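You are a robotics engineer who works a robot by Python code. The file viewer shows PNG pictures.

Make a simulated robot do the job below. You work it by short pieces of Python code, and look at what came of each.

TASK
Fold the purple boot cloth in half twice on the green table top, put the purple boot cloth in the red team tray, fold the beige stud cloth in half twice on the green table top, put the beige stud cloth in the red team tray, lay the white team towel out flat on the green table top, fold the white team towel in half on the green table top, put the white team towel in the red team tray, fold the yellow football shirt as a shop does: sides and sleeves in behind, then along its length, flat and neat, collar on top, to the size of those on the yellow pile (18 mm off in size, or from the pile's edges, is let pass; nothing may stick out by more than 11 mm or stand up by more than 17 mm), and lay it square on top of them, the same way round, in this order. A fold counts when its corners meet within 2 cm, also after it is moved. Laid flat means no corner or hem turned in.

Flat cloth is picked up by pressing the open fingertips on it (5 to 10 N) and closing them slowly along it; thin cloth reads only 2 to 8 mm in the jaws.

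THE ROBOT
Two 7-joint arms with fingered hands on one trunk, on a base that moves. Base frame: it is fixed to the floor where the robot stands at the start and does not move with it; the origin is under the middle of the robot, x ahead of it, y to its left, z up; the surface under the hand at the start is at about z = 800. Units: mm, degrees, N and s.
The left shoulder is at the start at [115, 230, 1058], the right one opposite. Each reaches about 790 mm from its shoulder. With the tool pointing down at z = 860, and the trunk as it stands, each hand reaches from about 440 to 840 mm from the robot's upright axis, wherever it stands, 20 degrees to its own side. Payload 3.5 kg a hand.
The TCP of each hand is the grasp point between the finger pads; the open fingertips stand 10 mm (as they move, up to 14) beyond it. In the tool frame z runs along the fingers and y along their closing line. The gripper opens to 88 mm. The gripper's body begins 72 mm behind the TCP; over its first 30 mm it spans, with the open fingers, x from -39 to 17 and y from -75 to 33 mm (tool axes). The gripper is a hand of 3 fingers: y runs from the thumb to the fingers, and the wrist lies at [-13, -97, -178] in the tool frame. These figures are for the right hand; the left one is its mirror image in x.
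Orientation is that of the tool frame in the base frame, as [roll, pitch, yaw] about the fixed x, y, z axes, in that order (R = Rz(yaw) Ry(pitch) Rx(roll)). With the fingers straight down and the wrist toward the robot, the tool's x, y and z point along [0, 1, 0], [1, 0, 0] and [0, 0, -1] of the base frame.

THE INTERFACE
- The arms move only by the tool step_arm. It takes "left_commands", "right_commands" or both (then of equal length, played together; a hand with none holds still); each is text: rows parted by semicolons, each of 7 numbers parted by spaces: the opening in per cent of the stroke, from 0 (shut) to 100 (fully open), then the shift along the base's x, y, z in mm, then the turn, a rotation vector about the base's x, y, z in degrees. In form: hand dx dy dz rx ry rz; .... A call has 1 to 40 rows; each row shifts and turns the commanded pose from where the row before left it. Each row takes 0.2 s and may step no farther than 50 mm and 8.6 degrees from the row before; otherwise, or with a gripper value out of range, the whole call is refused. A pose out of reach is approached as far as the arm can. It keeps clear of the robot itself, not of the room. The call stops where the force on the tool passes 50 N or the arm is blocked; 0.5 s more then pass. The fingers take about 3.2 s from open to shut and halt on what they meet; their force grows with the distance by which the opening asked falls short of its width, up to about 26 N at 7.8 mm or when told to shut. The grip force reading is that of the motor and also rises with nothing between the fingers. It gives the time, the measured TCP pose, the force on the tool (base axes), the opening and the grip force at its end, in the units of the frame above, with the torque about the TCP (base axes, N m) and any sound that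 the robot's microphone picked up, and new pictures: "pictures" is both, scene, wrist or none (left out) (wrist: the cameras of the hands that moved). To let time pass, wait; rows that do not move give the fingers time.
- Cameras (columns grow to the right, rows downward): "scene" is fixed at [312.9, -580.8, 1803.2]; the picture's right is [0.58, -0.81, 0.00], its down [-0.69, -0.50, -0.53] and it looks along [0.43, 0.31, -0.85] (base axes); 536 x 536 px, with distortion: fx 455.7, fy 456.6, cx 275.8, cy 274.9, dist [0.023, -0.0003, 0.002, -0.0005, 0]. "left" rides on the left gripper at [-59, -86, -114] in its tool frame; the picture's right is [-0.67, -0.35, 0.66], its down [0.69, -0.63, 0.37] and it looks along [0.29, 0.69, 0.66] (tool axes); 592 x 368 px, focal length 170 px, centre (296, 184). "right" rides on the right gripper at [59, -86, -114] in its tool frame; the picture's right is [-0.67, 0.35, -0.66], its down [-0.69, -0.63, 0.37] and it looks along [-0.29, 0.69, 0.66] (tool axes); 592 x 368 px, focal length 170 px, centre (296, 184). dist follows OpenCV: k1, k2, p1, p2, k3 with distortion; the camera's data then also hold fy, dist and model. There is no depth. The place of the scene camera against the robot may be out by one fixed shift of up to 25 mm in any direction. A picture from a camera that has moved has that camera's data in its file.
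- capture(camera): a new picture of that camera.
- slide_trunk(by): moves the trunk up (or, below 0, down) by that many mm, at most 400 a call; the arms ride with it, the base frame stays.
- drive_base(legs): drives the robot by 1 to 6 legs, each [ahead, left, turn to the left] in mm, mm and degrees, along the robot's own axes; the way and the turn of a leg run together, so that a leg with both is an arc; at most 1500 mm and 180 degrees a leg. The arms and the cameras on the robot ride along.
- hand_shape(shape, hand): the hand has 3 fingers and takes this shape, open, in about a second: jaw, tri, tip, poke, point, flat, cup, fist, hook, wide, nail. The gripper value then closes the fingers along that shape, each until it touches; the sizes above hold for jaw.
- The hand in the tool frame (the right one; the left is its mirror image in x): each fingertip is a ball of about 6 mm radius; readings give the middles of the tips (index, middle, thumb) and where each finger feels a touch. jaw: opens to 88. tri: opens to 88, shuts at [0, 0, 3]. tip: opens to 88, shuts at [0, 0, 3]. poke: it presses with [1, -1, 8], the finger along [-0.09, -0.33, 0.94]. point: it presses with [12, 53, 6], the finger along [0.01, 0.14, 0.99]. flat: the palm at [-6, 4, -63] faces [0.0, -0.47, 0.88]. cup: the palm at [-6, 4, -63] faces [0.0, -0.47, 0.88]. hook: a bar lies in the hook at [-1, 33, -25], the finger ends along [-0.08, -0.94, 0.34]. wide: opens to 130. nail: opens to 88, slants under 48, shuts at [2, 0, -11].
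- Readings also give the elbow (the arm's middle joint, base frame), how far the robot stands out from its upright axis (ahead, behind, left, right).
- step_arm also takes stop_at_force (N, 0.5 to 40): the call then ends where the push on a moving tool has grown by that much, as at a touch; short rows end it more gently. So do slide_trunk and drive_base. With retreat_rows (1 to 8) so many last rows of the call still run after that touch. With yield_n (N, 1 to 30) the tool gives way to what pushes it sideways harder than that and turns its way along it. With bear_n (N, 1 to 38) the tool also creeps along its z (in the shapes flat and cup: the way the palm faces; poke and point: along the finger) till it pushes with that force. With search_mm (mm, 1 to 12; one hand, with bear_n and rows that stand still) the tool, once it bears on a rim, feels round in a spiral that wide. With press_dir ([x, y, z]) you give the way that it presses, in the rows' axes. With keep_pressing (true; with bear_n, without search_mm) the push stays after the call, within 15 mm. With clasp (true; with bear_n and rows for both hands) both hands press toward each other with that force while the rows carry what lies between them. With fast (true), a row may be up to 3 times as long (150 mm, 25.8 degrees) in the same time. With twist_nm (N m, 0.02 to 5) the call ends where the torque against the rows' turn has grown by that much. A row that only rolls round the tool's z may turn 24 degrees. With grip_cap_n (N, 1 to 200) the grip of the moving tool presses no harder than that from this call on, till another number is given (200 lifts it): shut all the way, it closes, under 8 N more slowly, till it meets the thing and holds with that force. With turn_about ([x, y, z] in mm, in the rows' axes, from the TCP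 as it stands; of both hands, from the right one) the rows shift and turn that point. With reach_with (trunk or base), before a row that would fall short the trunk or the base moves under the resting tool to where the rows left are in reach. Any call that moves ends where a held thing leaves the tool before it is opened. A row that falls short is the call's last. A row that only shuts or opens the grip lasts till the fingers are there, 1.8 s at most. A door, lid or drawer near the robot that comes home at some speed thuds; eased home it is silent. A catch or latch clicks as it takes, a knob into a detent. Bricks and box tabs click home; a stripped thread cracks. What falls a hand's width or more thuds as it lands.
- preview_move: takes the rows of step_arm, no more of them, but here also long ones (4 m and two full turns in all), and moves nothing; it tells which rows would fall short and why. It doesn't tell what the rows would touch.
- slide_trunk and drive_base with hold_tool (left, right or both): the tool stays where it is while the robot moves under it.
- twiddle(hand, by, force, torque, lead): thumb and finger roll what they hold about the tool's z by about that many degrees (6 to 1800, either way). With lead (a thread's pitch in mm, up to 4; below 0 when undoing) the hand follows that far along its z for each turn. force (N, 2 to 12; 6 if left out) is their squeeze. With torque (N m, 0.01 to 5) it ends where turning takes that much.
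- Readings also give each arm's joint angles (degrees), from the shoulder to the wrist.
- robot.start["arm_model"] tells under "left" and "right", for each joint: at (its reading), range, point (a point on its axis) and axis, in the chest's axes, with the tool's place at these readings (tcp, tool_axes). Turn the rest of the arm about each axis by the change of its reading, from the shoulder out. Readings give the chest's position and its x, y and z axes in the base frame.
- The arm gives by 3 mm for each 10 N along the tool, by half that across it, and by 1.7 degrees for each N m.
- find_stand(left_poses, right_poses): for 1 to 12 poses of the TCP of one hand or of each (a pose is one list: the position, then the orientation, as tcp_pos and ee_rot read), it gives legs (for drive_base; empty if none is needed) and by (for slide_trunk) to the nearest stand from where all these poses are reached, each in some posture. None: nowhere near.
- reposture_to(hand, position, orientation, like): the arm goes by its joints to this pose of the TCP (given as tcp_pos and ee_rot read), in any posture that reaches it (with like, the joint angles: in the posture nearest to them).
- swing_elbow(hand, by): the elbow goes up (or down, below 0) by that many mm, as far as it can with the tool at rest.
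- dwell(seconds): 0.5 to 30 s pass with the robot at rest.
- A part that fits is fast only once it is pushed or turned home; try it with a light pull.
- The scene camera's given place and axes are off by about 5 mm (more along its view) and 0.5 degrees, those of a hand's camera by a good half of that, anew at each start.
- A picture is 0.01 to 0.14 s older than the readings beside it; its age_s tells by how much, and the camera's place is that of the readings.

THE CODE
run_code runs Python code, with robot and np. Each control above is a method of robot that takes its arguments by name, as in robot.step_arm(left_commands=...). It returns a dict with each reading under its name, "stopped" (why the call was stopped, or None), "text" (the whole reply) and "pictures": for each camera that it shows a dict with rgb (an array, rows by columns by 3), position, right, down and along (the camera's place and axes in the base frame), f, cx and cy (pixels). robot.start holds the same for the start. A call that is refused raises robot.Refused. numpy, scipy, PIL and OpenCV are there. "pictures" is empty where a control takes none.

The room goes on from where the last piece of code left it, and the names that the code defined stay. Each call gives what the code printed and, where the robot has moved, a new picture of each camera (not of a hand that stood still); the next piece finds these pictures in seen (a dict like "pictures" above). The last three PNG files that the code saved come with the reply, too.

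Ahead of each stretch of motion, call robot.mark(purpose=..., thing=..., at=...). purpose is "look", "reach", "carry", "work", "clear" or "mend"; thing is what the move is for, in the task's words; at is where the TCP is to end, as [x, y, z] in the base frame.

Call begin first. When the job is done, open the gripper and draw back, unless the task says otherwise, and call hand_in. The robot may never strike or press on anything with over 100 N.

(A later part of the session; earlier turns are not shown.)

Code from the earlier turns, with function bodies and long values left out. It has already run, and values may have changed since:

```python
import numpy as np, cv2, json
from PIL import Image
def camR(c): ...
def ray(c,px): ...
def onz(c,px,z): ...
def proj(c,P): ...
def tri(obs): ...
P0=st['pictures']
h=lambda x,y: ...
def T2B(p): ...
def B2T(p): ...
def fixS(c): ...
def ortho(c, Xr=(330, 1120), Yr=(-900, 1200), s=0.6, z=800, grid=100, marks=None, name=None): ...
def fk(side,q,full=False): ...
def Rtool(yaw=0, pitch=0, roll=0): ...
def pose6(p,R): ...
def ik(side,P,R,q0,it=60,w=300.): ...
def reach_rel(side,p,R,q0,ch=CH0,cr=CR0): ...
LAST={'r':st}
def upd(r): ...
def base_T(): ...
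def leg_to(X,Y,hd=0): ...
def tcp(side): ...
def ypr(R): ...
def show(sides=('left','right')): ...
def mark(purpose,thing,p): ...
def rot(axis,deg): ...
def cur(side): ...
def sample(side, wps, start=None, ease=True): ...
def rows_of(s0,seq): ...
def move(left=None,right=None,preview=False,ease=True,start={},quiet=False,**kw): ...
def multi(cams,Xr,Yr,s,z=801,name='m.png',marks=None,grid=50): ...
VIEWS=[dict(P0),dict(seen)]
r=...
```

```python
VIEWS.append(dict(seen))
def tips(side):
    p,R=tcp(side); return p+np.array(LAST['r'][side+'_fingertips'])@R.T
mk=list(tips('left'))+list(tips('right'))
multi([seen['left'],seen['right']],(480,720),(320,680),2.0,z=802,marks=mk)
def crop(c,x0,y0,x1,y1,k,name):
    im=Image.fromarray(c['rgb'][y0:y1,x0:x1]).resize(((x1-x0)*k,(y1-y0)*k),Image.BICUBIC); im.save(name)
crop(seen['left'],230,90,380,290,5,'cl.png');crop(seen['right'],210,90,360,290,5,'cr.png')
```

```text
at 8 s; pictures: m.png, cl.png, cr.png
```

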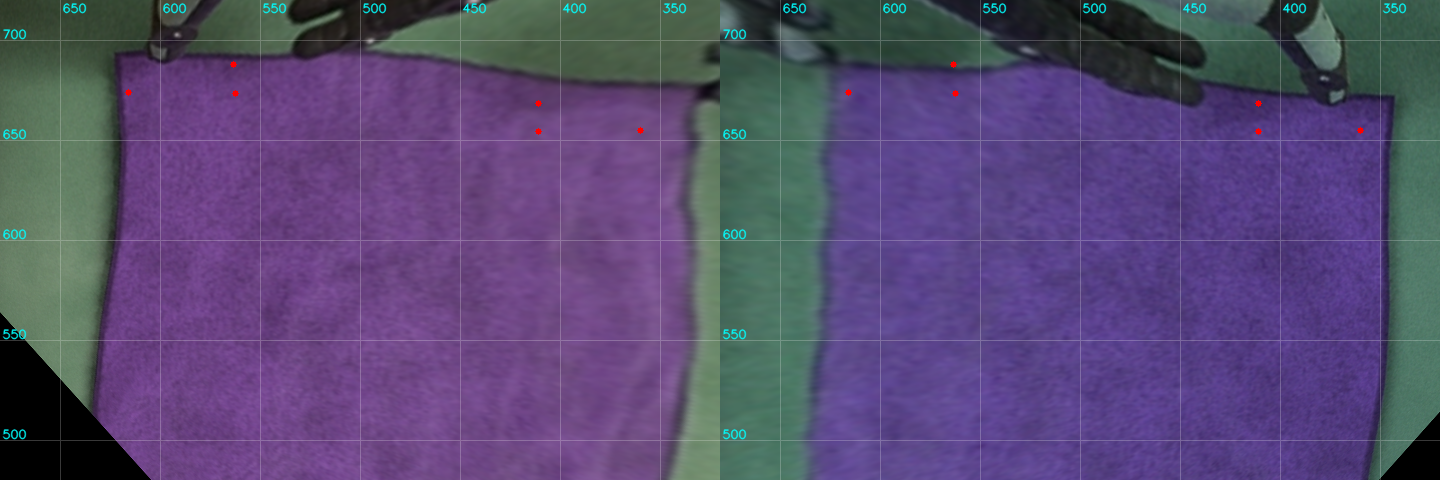

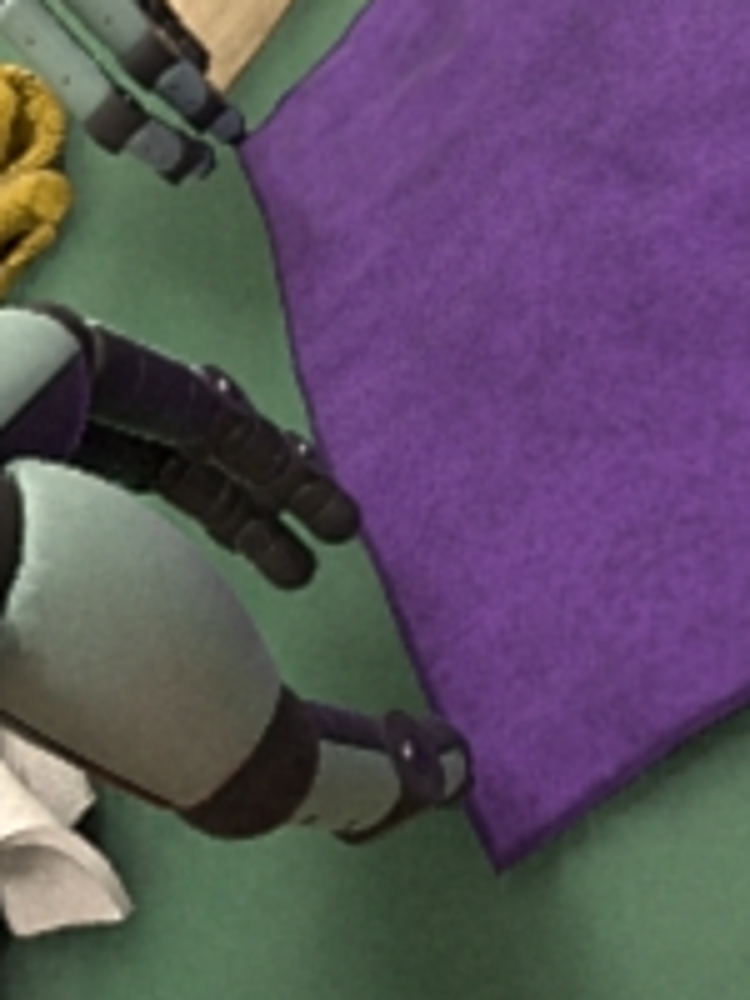

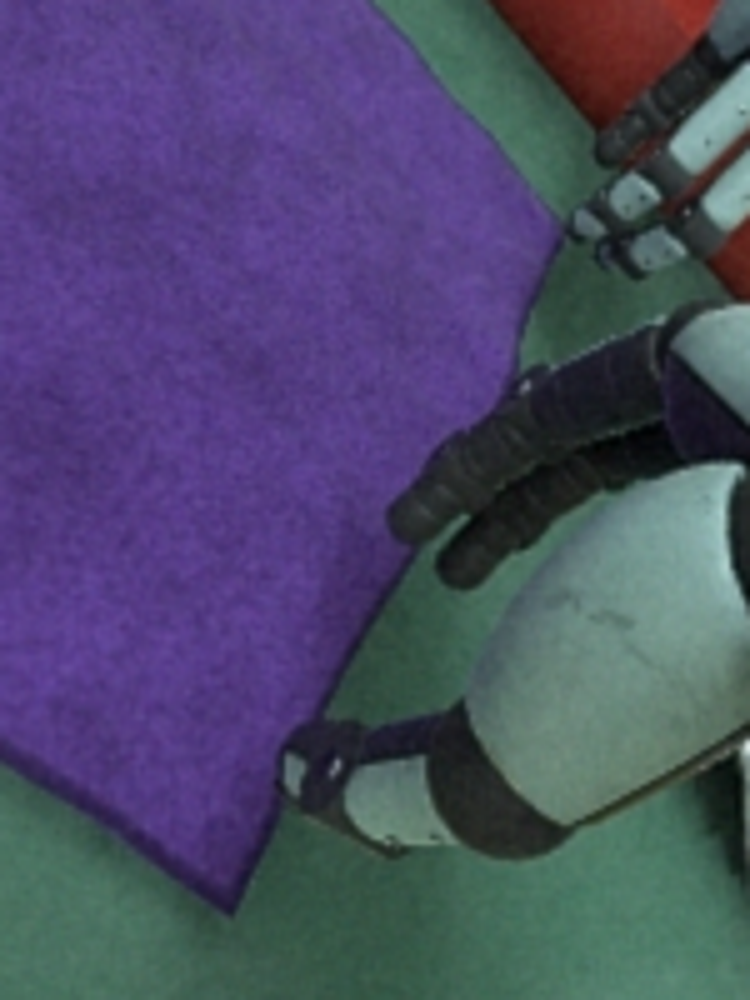

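```python
mark('reach','purple boot cloth',[678,586,811])
r=move(left=[(4,[678,586,816],Rtool(-86),None)],right=[(4,[659,379,816],Rtool(86),None)])
r=move(left=[(4,None,None,None)],right=[(4,None,None,None)],bear_n=7)
print(r['text'])
```

```text
left 4 rows, max step [10.   0.3]
right 4 rows, max step [10.9  0.3]
t 9.1 stopped None base [-1.930e+01  4.988e+02  3.000e-01] chest z 1040.7
  left [678.8 585.6 815.3] ypr [-86.1  -0.3   0. ] w 39.4 gf 0.1 F [ 0.1 -0.5  2.4] q [92, 23, -33, 27, 114, -98, -42]
  right [658.7 378.8 815.6] ypr [86.1  0.1  0.3] w 41.0 gf 0.1 F [0.5 0.5 0.9] q [87, 36, -48, 47, 128, -92, -37]
  >> ["left joints allow a turn about the tool's z of: [0.0, -160.0]", "right joints allow a turn about the tool's z of: [180.0, -10.0]"]
left 4 rows, max step [0. 0.]
right 4 rows, max step [0. 0.]
t 10.4 stopped None base [-1.930e+01  4.988e+02  3.000e-01] chest z 1041.0
  left [677.9 586.1 811.9] ypr [-86.1  -0.2   0.2] w 39.4 gf 0.1 F [ 2.3 -1.9  6.3] q [92, 23, -33, 26, 114, -98, -43]
  right [658.5 379.5 810.7] ypr [86.   0.1  0.1] w 39.8 gf 0.0 F [1.4 1.3 7.9] q [86, 36, -48, 46, 128, -92, -38]
  >> ["left joints allow a turn about the tool's z of: [0.0, -160.0]", "right joints allow a turn about the tool's z of: [170.0, -10.0]"]
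clock: 10.4
left_tcp_pos: [880.7, -165.7, 811.9]
left_ee_rot: [-179.8, -0.2, -47.6]
left_force: [0.0, -3.0, 6.3]
left_mean force: [-0.09, -1.53, 3.1]
left_ft_torque: [0.2, -0.18, -0.11]
left_grip_width: 39.4
left_finger_force: 0.1
left_shape: jaw
left_fingertips: [[-5.6, 26.1, 3.2], [8.9, 26.2, 3.1], [-0.3, -27.1, 2.8]]
left_joint angles: [91.5, 22.6, -32.7, 26.0, 114.2, -97.9, -42.9]
left_elbow: [823.0, 147.0, 994.0]
right_tcp_pos: [706.9, -279.1, 810.7]
right_ee_rot: [179.9, -0.1, 124.5]
right_force: [1.9, -0.3, 7.9]
right_mean force: [1.3, -0.3, 3.16]
right_ft_torque: [-0.29, 0.21, 0.03]
right_grip_width: 39.8
right_finger_force: 0.0
right_shape: jaw
right_fingertips: [[5.5, 25.2, 3.1], [-8.7, 26.1, 3.2], [0.2, -26.5, 2.5]]
right_joint angles: [86.3, 35.9, -48.3, 45.8, 128.0, -91.9, -37.9]
right_elbow: [392.0, -184.0, 984.0]
left joints allow a turn about the tool's z of: [0.0, -160.0]
right joints allow a turn about the tool's z of: [170.0, -10.0]
trunk travel left (down, up): [-126.0, 329.0]
robot x, y, heading: [378.4, 325.6, -51.2]
stands out: [760.0, 260.0, 310.0, 380.0]
chest position: [414.6, 277.6, 1041.0]
chest axes: [[0.6005, -0.7484, -0.2815], [0.78, 0.6257, 0.0003], [0.1759, -0.2197, 0.9596]]
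at 10 s; pictures: scene, right, left
```

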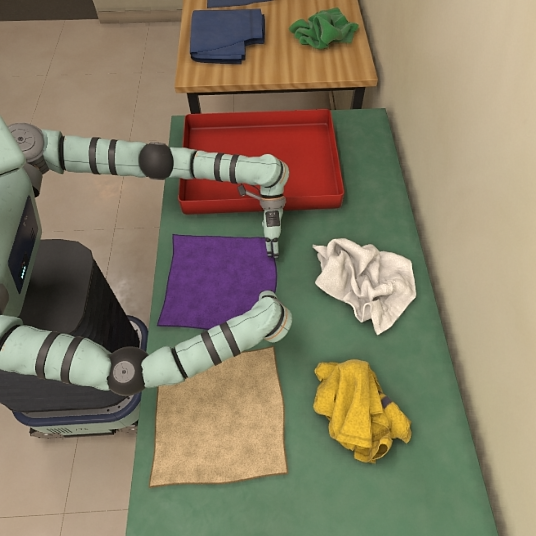

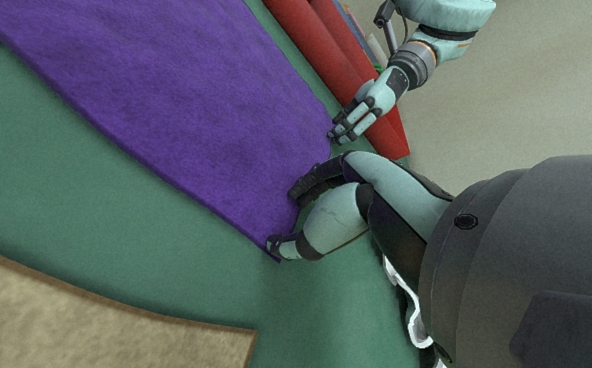

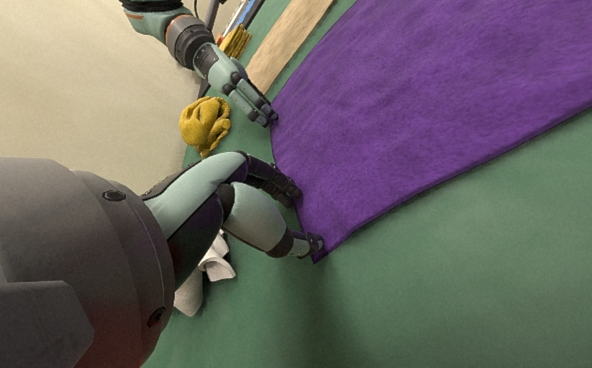

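```python
def zoom2(name='z.png',k=4,box=(200,100,400,300)):
    ims=[]
    for s in ('left','right'):
        c=seen[s] if s in seen else None
        if c is None: continue
        x0,y0,x1,y1=box
        ims.append(cv2.resize(c['rgb'][y0:y1,x0:x1],None,fx=k,fy=k,interpolation=cv2.INTER_CUBIC))
    Image.fromarray(np.concatenate(ims,1)).save(name)
def zoomr(r,name='z.png',k=4,box=(200,100,400,300)):
    x0,y0,x1,y1=box
    ims=[cv2.resize(r['pictures'][s]['rgb'][y0:y1,x0:x1],None,fx=k,fy=k,interpolation=cv2.INTER_CUBIC) for s in ('left','right') if s in r['pictures']]
    Image.fromarray(np.concatenate(ims,1)).save(name)
mark('work','purple boot cloth',[679,570,811])
pl,Rl=tcp('left');pr,Rr_=tcp('right')
r=move(left=[(10,pl+16*Rl[:,1],None,(40,0)),(2,None,None,0)],right=[(10,pr+16*Rr_[:,1],None,(40,0)),(2,None,None,0)],bear_n=7,ease=False,pictures='wrist')
print(r['left_fingertips'],r['right_fingertips'],[ (k,v) for k,v in r.items() if 'touch' in k or 'feel' in k])
zoomr(r)
```

```text
left 12 rows, max step [1.6 0. ]
right 12 rows, max step [1.6 0. ]
t 13.4 stopped None base [-1.930e+01  4.988e+02  3.000e-01] chest z 1040.9
  left [679.6 569.1 807.5] ypr [-86.2   0.1   0.2] w 3.1 gf 26.0 F [ 1.2 -3.1  5.5] q [94, 19, -33, 19, 113, -96, -47]
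  right [659.5 394.9 808.9] ypr [86.   0.3  0.2] w 4.7 gf 26.0 F [-0.9 -1.   6.6] q [87, 34, -48, 44, 127, -91, -38]
  >> ["left joints allow a turn about the tool's z of: [0.0, -150.0]", "right joints allow a turn about the tool's z of: [170.0, -10.0]"]
[[-5.0, -2.2, -1.6], [10.3, 4.3, 0.5], [1.2, 10.8, -4.6]] [[4.5, 6.1, 2.0], [-9.0, 4.2, 1.1], [0.6, -2.8, -1.2]] [('left_touch', [None, [6.8, 5.6, 1.7], None])]
at 13 s; pictures: scene, right, left, z.png
```

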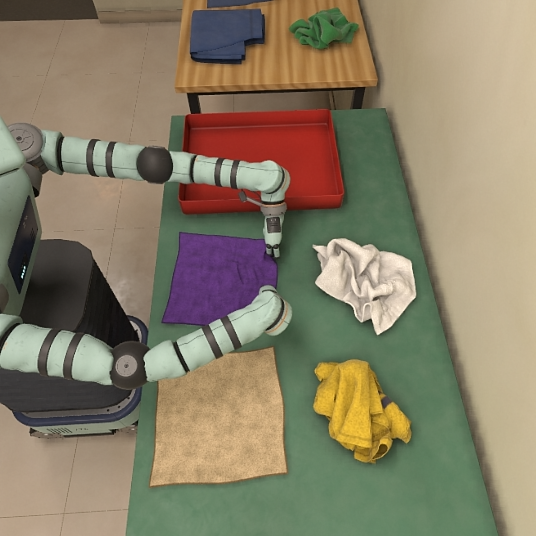

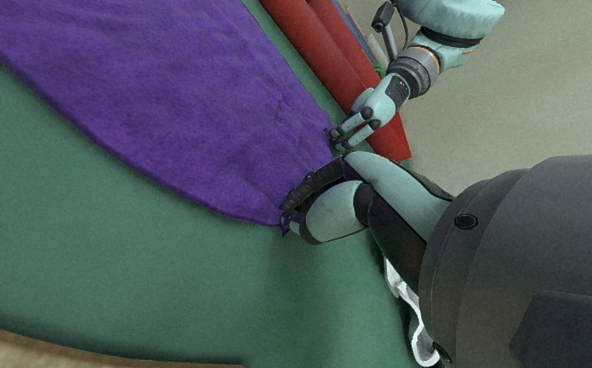

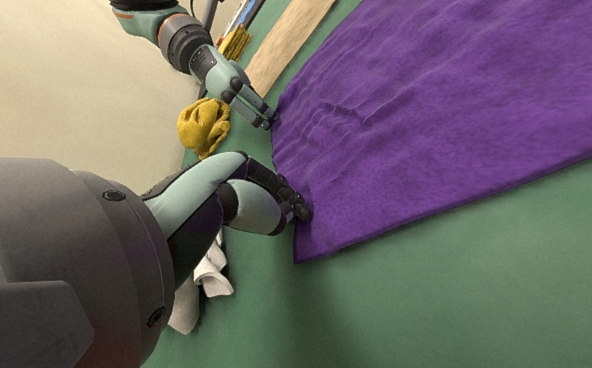

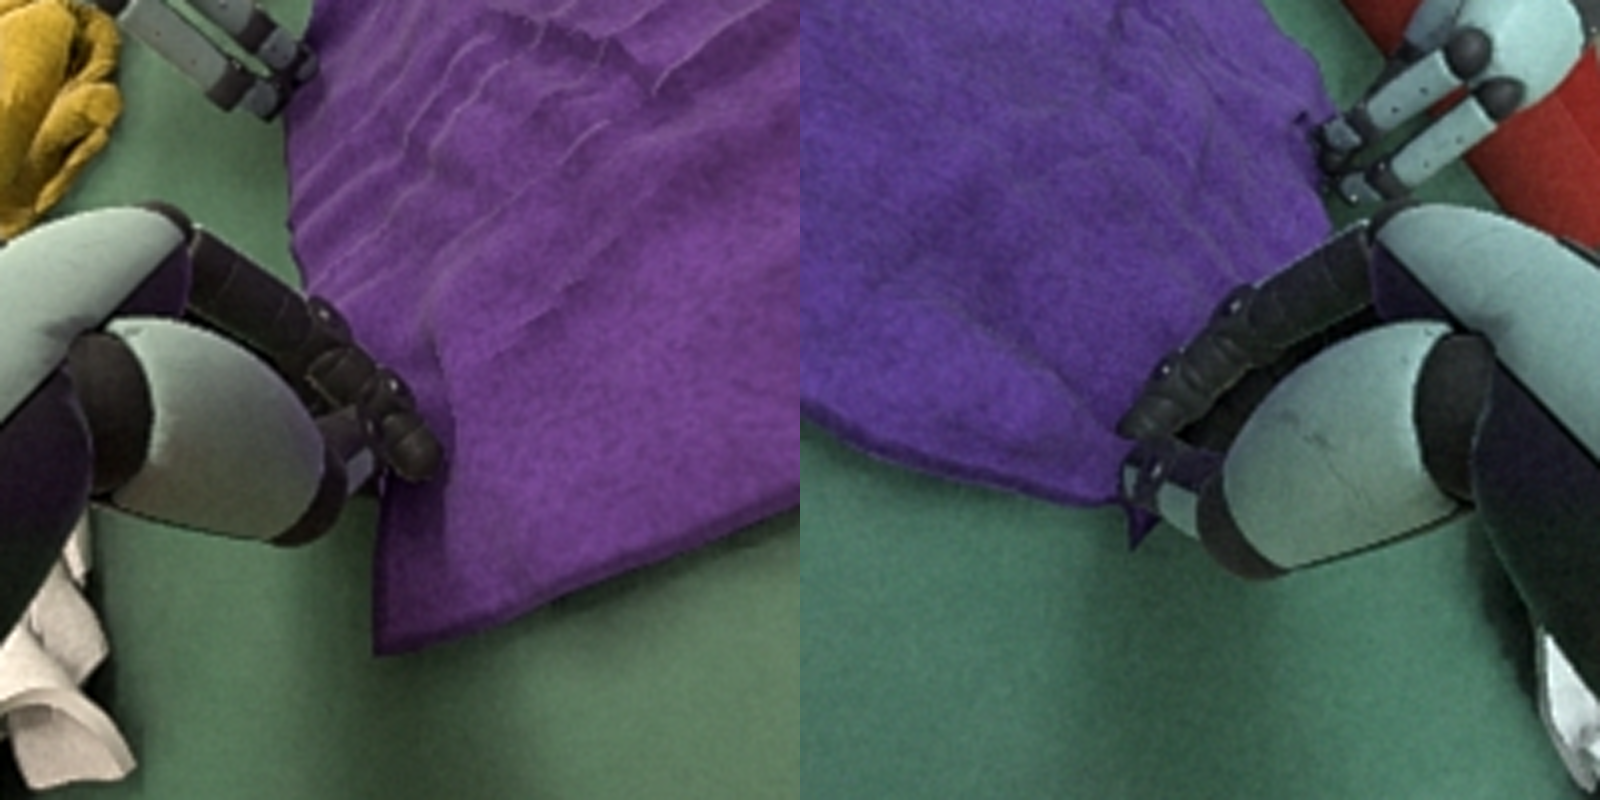

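```python
mk=list(tips('left'))+list(tips('right'))
multi([seen['scene'],seen['left'],seen['right']],(360,720),(320,680),1.5,z=802,marks=mk)
print(np.round(mk,1)); print(r['text'])
```

```text
[[674.4 570.9 809.1]
 [690.1 565.4 807. ]
 [681.5 558.4 812.1]
 [655.4 401.3 806.9]
 [668.8 398.5 807.8]
 [658.7 392.1 810.1]]
clock: 13.4
left_tcp_pos: [868.4, -177.6, 807.5]
left_ee_rot: [179.9, -0.2, -47.7]
left_force: [-1.7, -2.9, 5.5]
left_mean force: [-0.5, -2.78, 3.47]
left_ft_torque: [0.17, 0.21, -0.17]
left_grip_width: 3.1
left_finger_force: 26.0
left_shape: jaw
left_fingertips: [[-5.0, -2.2, -1.6], [10.3, 4.3, 0.5], [1.2, 10.8, -4.6]]
left_touch: [-, [6.8, 5.6, 1.7], -]
left_joint angles: [94.3, 19.0, -32.6, 18.8, 113.1, -95.9, -46.7]
left_elbow: [806.0, 132.0, 1004.0]
right_tcp_pos: [719.6, -270.3, 808.9]
right_ee_rot: [179.7, -0.2, 124.5]
right_force: [-1.3, 0.1, 6.6]
right_mean force: [-1.05, -1.42, 7.19]
right_ft_torque: [-0.14, -0.11, -0.15]
right_grip_width: 4.7
right_finger_force: 26.0
right_shape: jaw
right_fingertips: [[4.5, 6.1, 2.0], [-9.0, 4.2, 1.1], [0.6, -2.8, -1.2]]
right_joint angles: [87.1, 33.8, -48.5, 44.3, 127.1, -91.1, -37.7]
right_elbow: [402.0, -179.0, 983.0]
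left joints allow a turn about the tool's z of: [0.0, -150.0]
right joints allow a turn about the tool's z of: [170.0, -10.0]
trunk travel left (down, up): [-126.0, 329.0]
robot x, y, heading: [378.4, 325.6, -51.2]
stands out: [760.0, 260.0, 300.0, 370.0]
chest position: [414.4, 277.6, 1040.9]
chest axes: [[0.6006, -0.7484, -0.2815], [0.78, 0.6258, 0.0005], [0.1758, -0.2199, 0.9596]]
at 13 s; pictures: m.png
```

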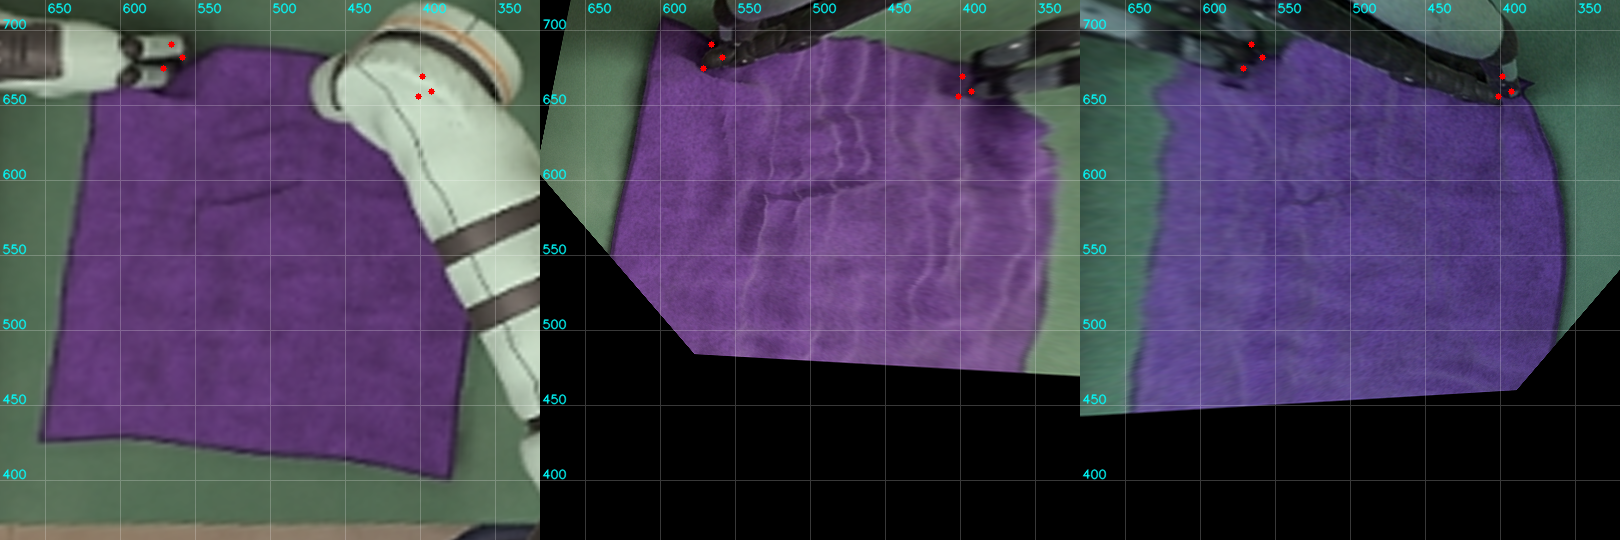

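```python
mark('work','purple boot cloth',[655,572,845])
pl,Rl=tcp('left');pr,Rr_=tcp('right')
r=move(left=[(5,pl+[-20,4,38],None,0)],right=[(5,pr+[-20,-2,37],None,0)],pictures='wrist')
print(r['left_fingertips'],r['right_fingertips'],[ (k,v) for k,v in r.items() if 'touch' in k or 'feel' in k])
zoomr(r)
```

```text
left 5 rows, max step [12.8  0. ]
right 5 rows, max step [12.5  0. ]
t 14.4 stopped stopped in row 3 (left hand): the held thing left the tool; the commanded pose is now the measured one base [-1.930e+01  4.988e+02  3.000e-01] chest z 1039.9
  left [666.2 572.8 828.5] ypr [-86.2  -0.1   0.3] w 0.0 gf 0.1 F [ 1.6 -1.3 -0.2] q [88, 26, -34, 40, 115, -99, -33]
  right [647.8 393.6 828.8] ypr [86.  -0.  -0.3] w 3.1 gf 26.4 F [-0.4 -0.8  1. ] q [86, 38, -48, 54, 127, -91, -32]
  >> ["left joints allow a turn about the tool's z of: [0.0, -160.0]", "right joints allow a turn about the tool's z of: [180.0, -20.0]", 'stopped in row 3 (left hand): the held thing left the tool; the commanded pose is now the measured one']
[[-4.8, 0.7, 1.7], [10.5, 3.4, 2.8], [0.6, 8.5, -1.7]] [[4.5, 6.1, 2.0], [-10.1, 5.6, 1.6], [-1.3, -2.4, -0.5]] []
at 14 s; pictures: scene, right, left, z.png
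```

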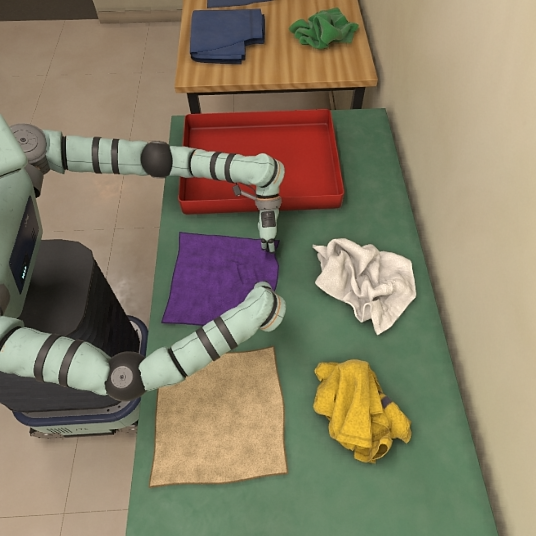

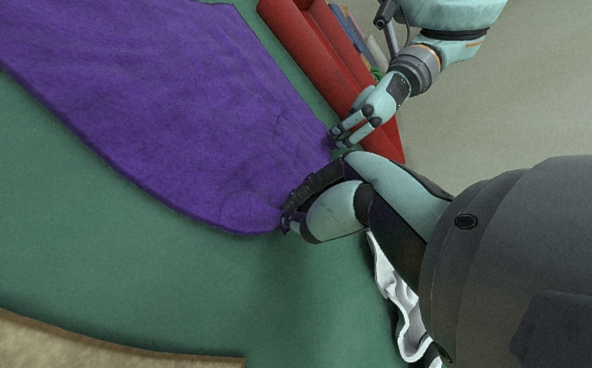

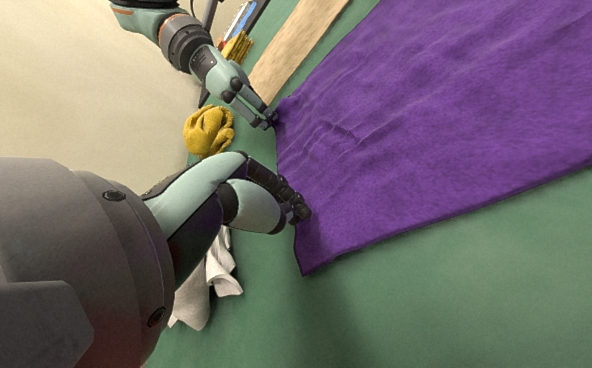

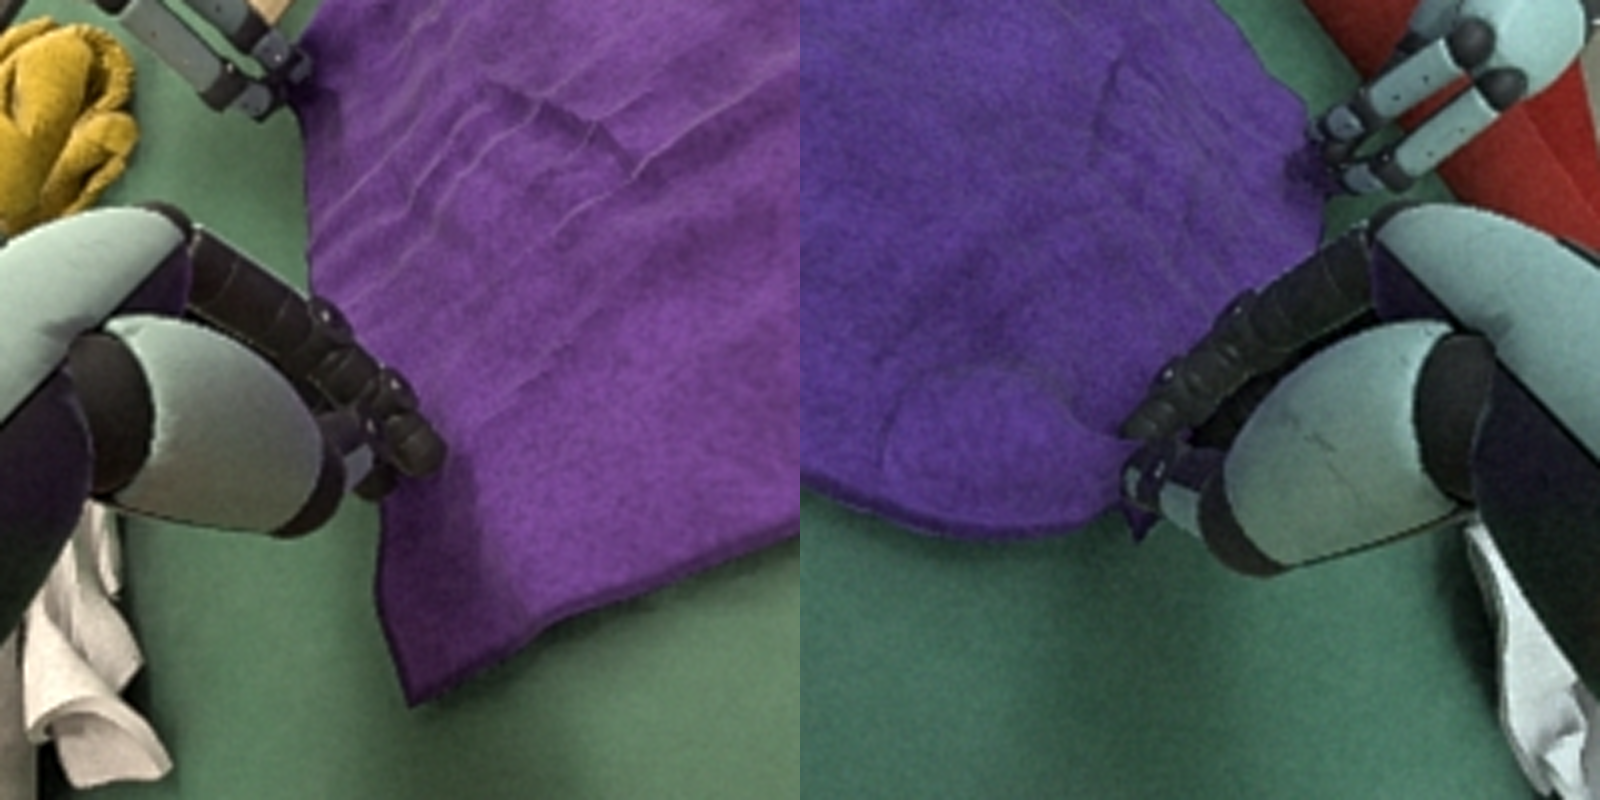

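```python
mk=list(tips('left'))+list(tips('right'))
multi([seen['scene'],seen['left'],seen['right']],(360,720),(320,680),1.5,z=802,marks=mk)
crop(seen['right'],280,80,400,190,8,'cr.png');crop(seen['scene'],230,210,310,290,10,'cs.png')
```

```text
at 14 s; pictures: m.png, cr.png, cs.png
```

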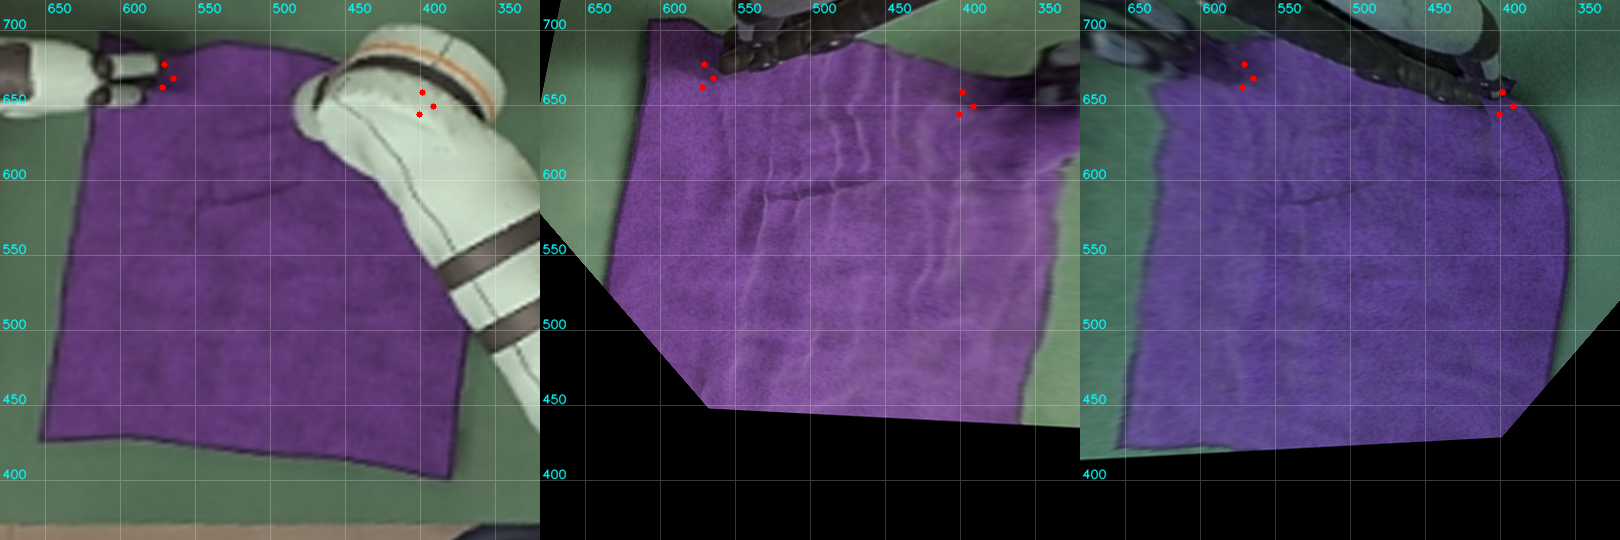

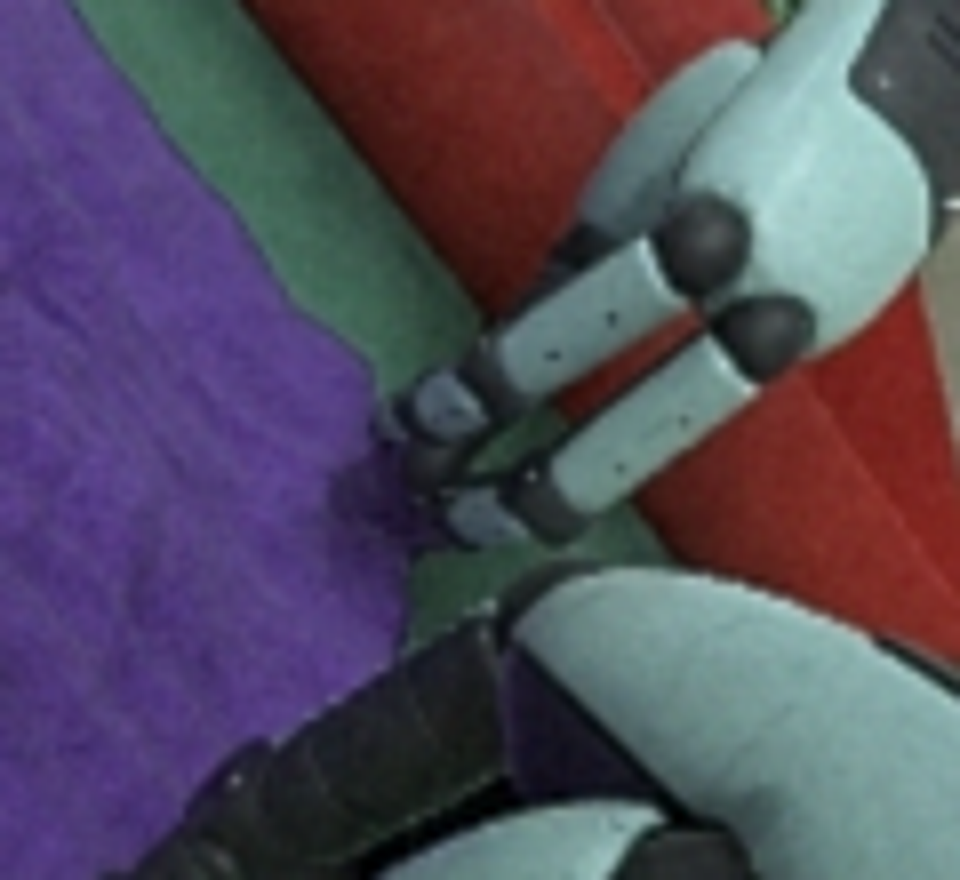

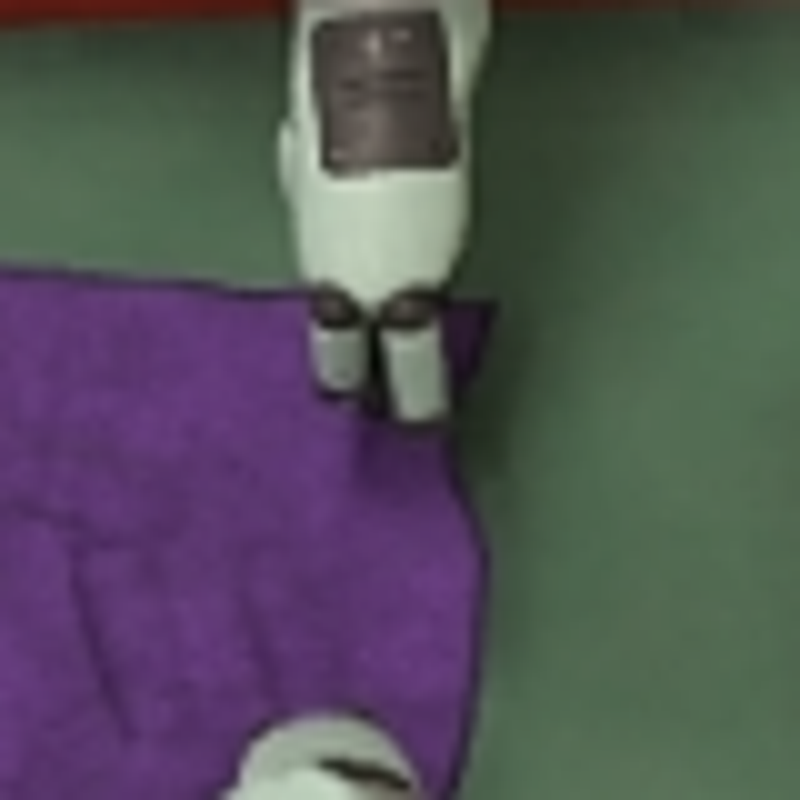

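```python
mark('mend','purple boot cloth',[672,585,832])
r=move(left=[(4,[672,575,822],None,40),(4,[672,588,834],None,40)],pictures='both')
print(r['left_fingertips'])
zoomr(r)
mk=list(tips('left'))+list(tips('right'))
multi([r['pictures']['scene'],r['pictures']['left'],robot.capture(camera='right')['pictures']['right']],(360,720),(320,680),1.5,z=802,marks=mk)
```

```text
left 8 rows, max step [6. 0.]
t 16.6 stopped None base [-1.930e+01  4.988e+02  3.000e-01] chest z 1039.8
  left [672.8 588.  833.5] ypr [-86.2  -0.    0.1] w 39.4 gf 0.1 F [-1.4 -2.6 -0.6] q [90, 26, -32, 36, 116, -101, -35]
  >> ["left joints allow a turn about the tool's z of: [0.0, -160.0]"]
[[-5.5, 26.5, 2.6], [9.1, 25.5, 2.9], [1.3, -26.8, 3.1]]
at 17 s; pictures: scene, left, z.png, m.png
```

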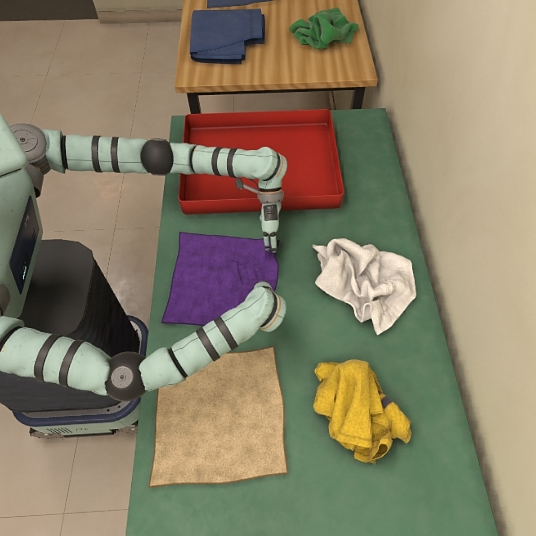

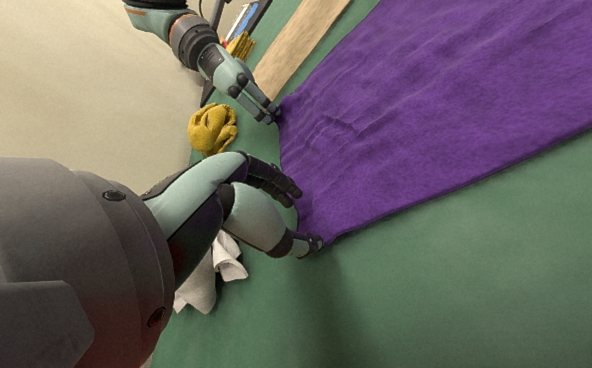

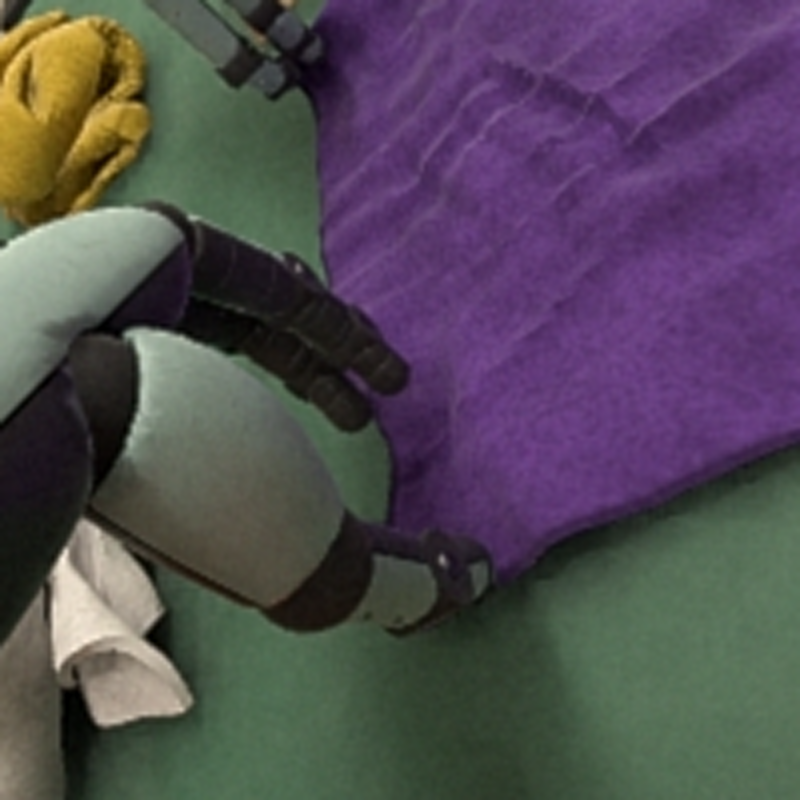

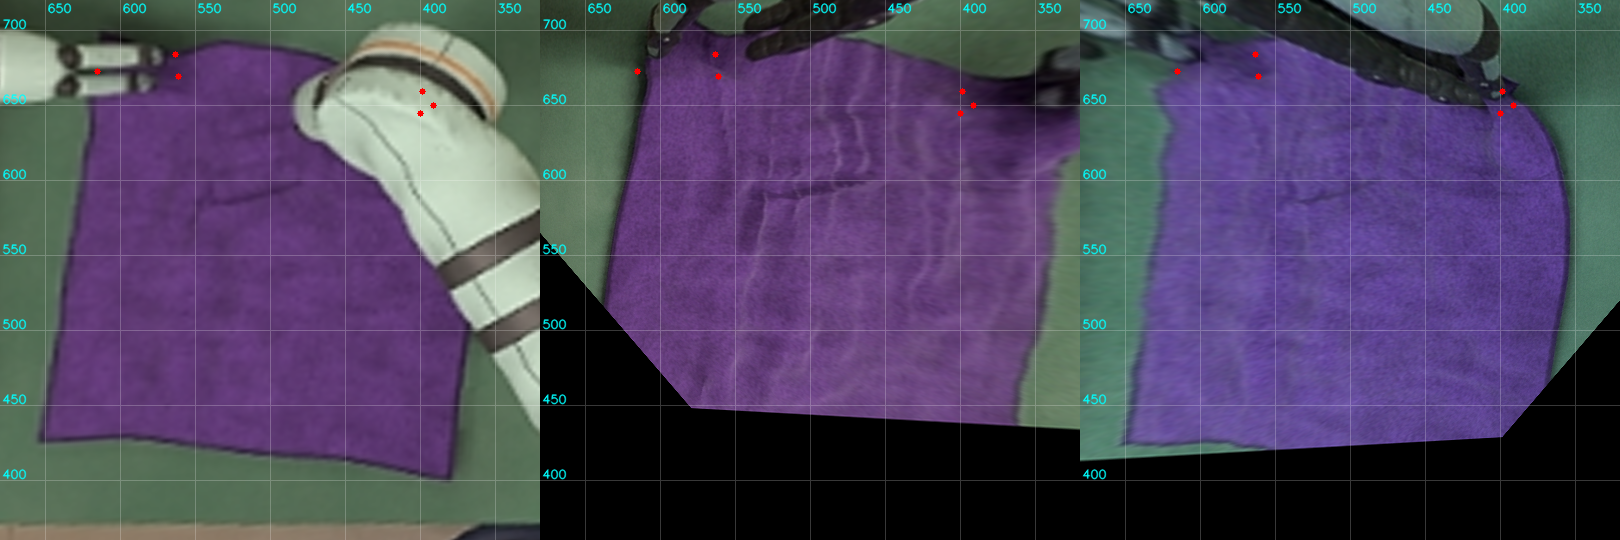

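```python
for yw in (-90,-85,-78):
    move(left=[(4,[682,572,808],Rtool(yw,2),40),(4,[682,560,808],None,40)],preview=True)
crop(seen['left'],260,170,360,280,9,'cl.png')
```

```text
left 8 rows, max step [10.7  1.1]
left hand would fall short: row 3, 4 (row 3: the arm is stretched; short by 6.0 mm and 1.0 degrees; the last pose is in reach with the trunk moved by -100.0 mm; with reach_with the robot looks for a place from which the rows are in reach)
left fingertips at the last pose, as now bent (base frame): [[838.0, -195.0, 808.0], [846.0, -206.0, 808.0], [883.0, -167.0, 806.0]]
left 8 rows, max step [10.7  0.6]
every row is in reach
left fingertips at the last pose, as now bent (base frame): [[839.0, -197.0, 808.0], [848.0, -207.0, 808.0], [881.0, -165.0, 806.0]]
left 8 rows, max step [10.7  2.1]
every row is in reach
left fingertips at the last pose, as now bent (base frame): [[841.0, -200.0, 808.0], [852.0, -209.0, 808.0], [879.0, -163.0, 806.0]]
at 17 s; pictures: scene, cl.png
```

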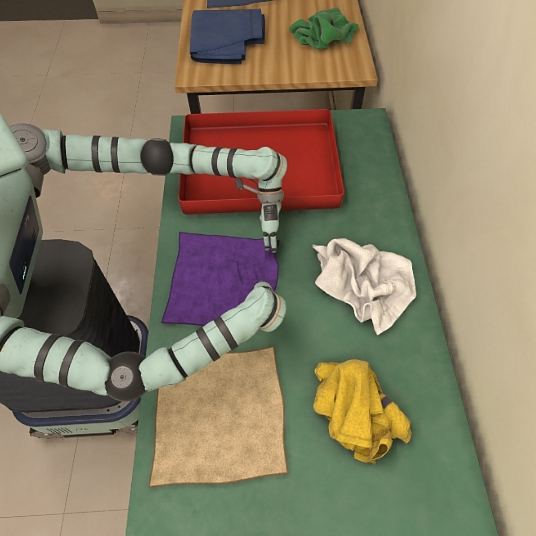

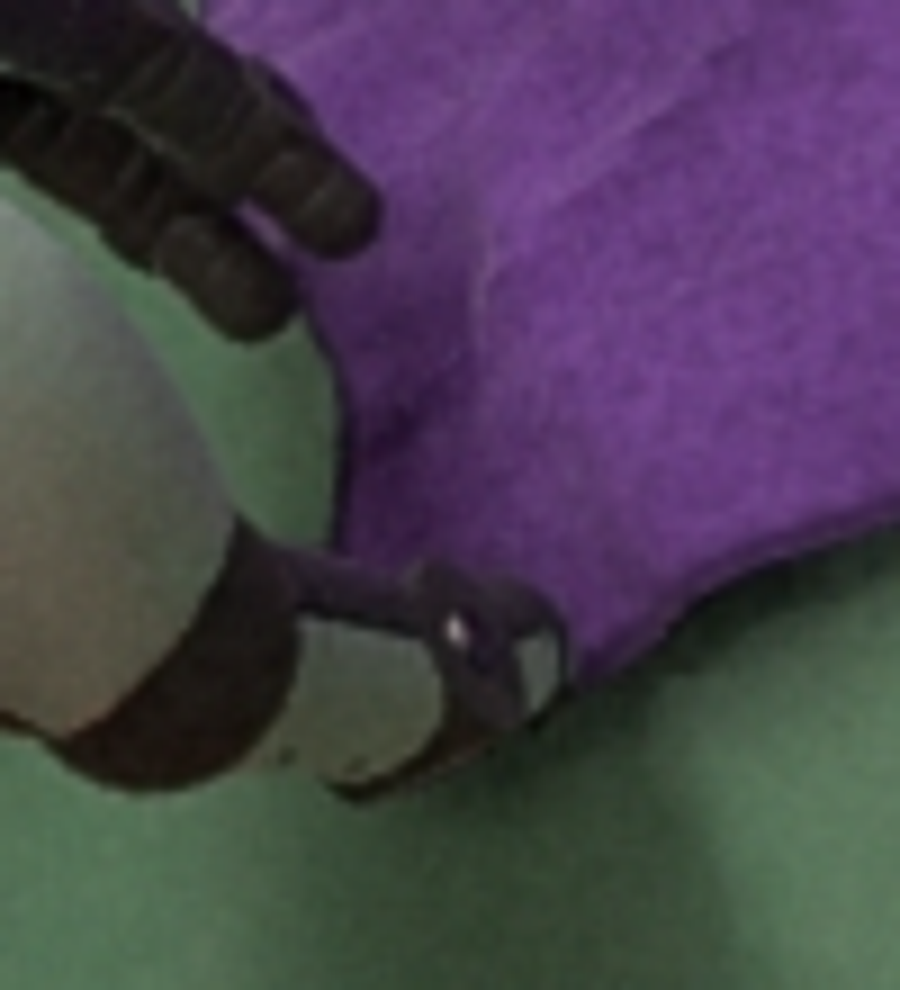

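```python
mark('mend','purple boot cloth',[679,572,811])
r=move(left=[(4,[679,573,815],Rtool(-85,2),40)],quiet=True)
r=move(left=[(4,None,None,40)],bear_n=7,pictures='wrist');a=r
pl,Rl=tcp('left')
r=move(left=[(5,pl+2*Rl[:,1],None,(40,20))],bear_n=7,ease=False,pictures='wrist',grip_cap_n=10);b=r
print(r['left_fingertips'],r.get('left_touch'))
r=move(left=[(5,None,None,(20,0)),(2,None,None,0)],bear_n=7,ease=False,pictures='wrist')
print(r['left_fingertips'],r.get('left_touch'))
def strip(rs,side,name='z.png',k=5,box=(250,160,350,280)):
    x0,y0,x1,y1=box
    Image.fromarray(np.concatenate([cv2.resize(q['pictures'][side]['rgb'][y0:y1,x0:x1],None,fx=k,fy=k,interpolation=cv2.INTER_CUBIC) for q in rs],1)).save(name)
strip([a,b,r],'left')
```

```text
>> ["left joints allow a turn about the tool's z of: [0.0, -150.0]"]
left 4 rows, max step [0. 0.]
t 19.1 stopped None base [-1.930e+01  4.988e+02  3.000e-01] chest z 1039.9
  left [679.9 572.5 812.2] ypr [-85.    1.3   0. ] w 40.2 gf 0.1 F [-0.2 -1.2  7.5] q [92, 22, -32, 26, 114, -96, -42]
  >> ["left joints allow a turn about the tool's z of: [0.0, -150.0]"]
left 5 rows, max step [0.4 0. ]
t 21.2 stopped None base [-1.930e+01  4.988e+02  3.000e-01] chest z 1040.0
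  left [680.3 569.4 812. ] ypr [-85.    1.6   0. ] w 18.3 gf 0.0 F [-0.4 -0.   9.8] q [92, 21, -32, 24, 114, -96, -43]
  >> ["left joints allow a turn about the tool's z of: [0.0, -150.0]"]
[[-4.7, 17.0, 3.5], [9.4, 16.2, 3.6], [-0.3, -14.3, 2.3]] None
left 7 rows, max step [0. 0.]
t 23.4 stopped None base [-1.930e+01  4.988e+02  3.000e-01] chest z 1039.9
  left [680.4 570.1 810.8] ypr [-85.    1.7  -0. ] w 7.4 gf 10.2 F [1.5 0.9 8. ] q [92, 21, -32, 25, 114, -96, -43]
  >> ["left joints allow a turn about the tool's z of: [0.0, -150.0]"]
[[-4.7, 7.5, 3.2], [10.1, 8.5, 2.5], [-1.3, -4.3, 0.6]] None
at 23 s; pictures: scene, left, z.png
```

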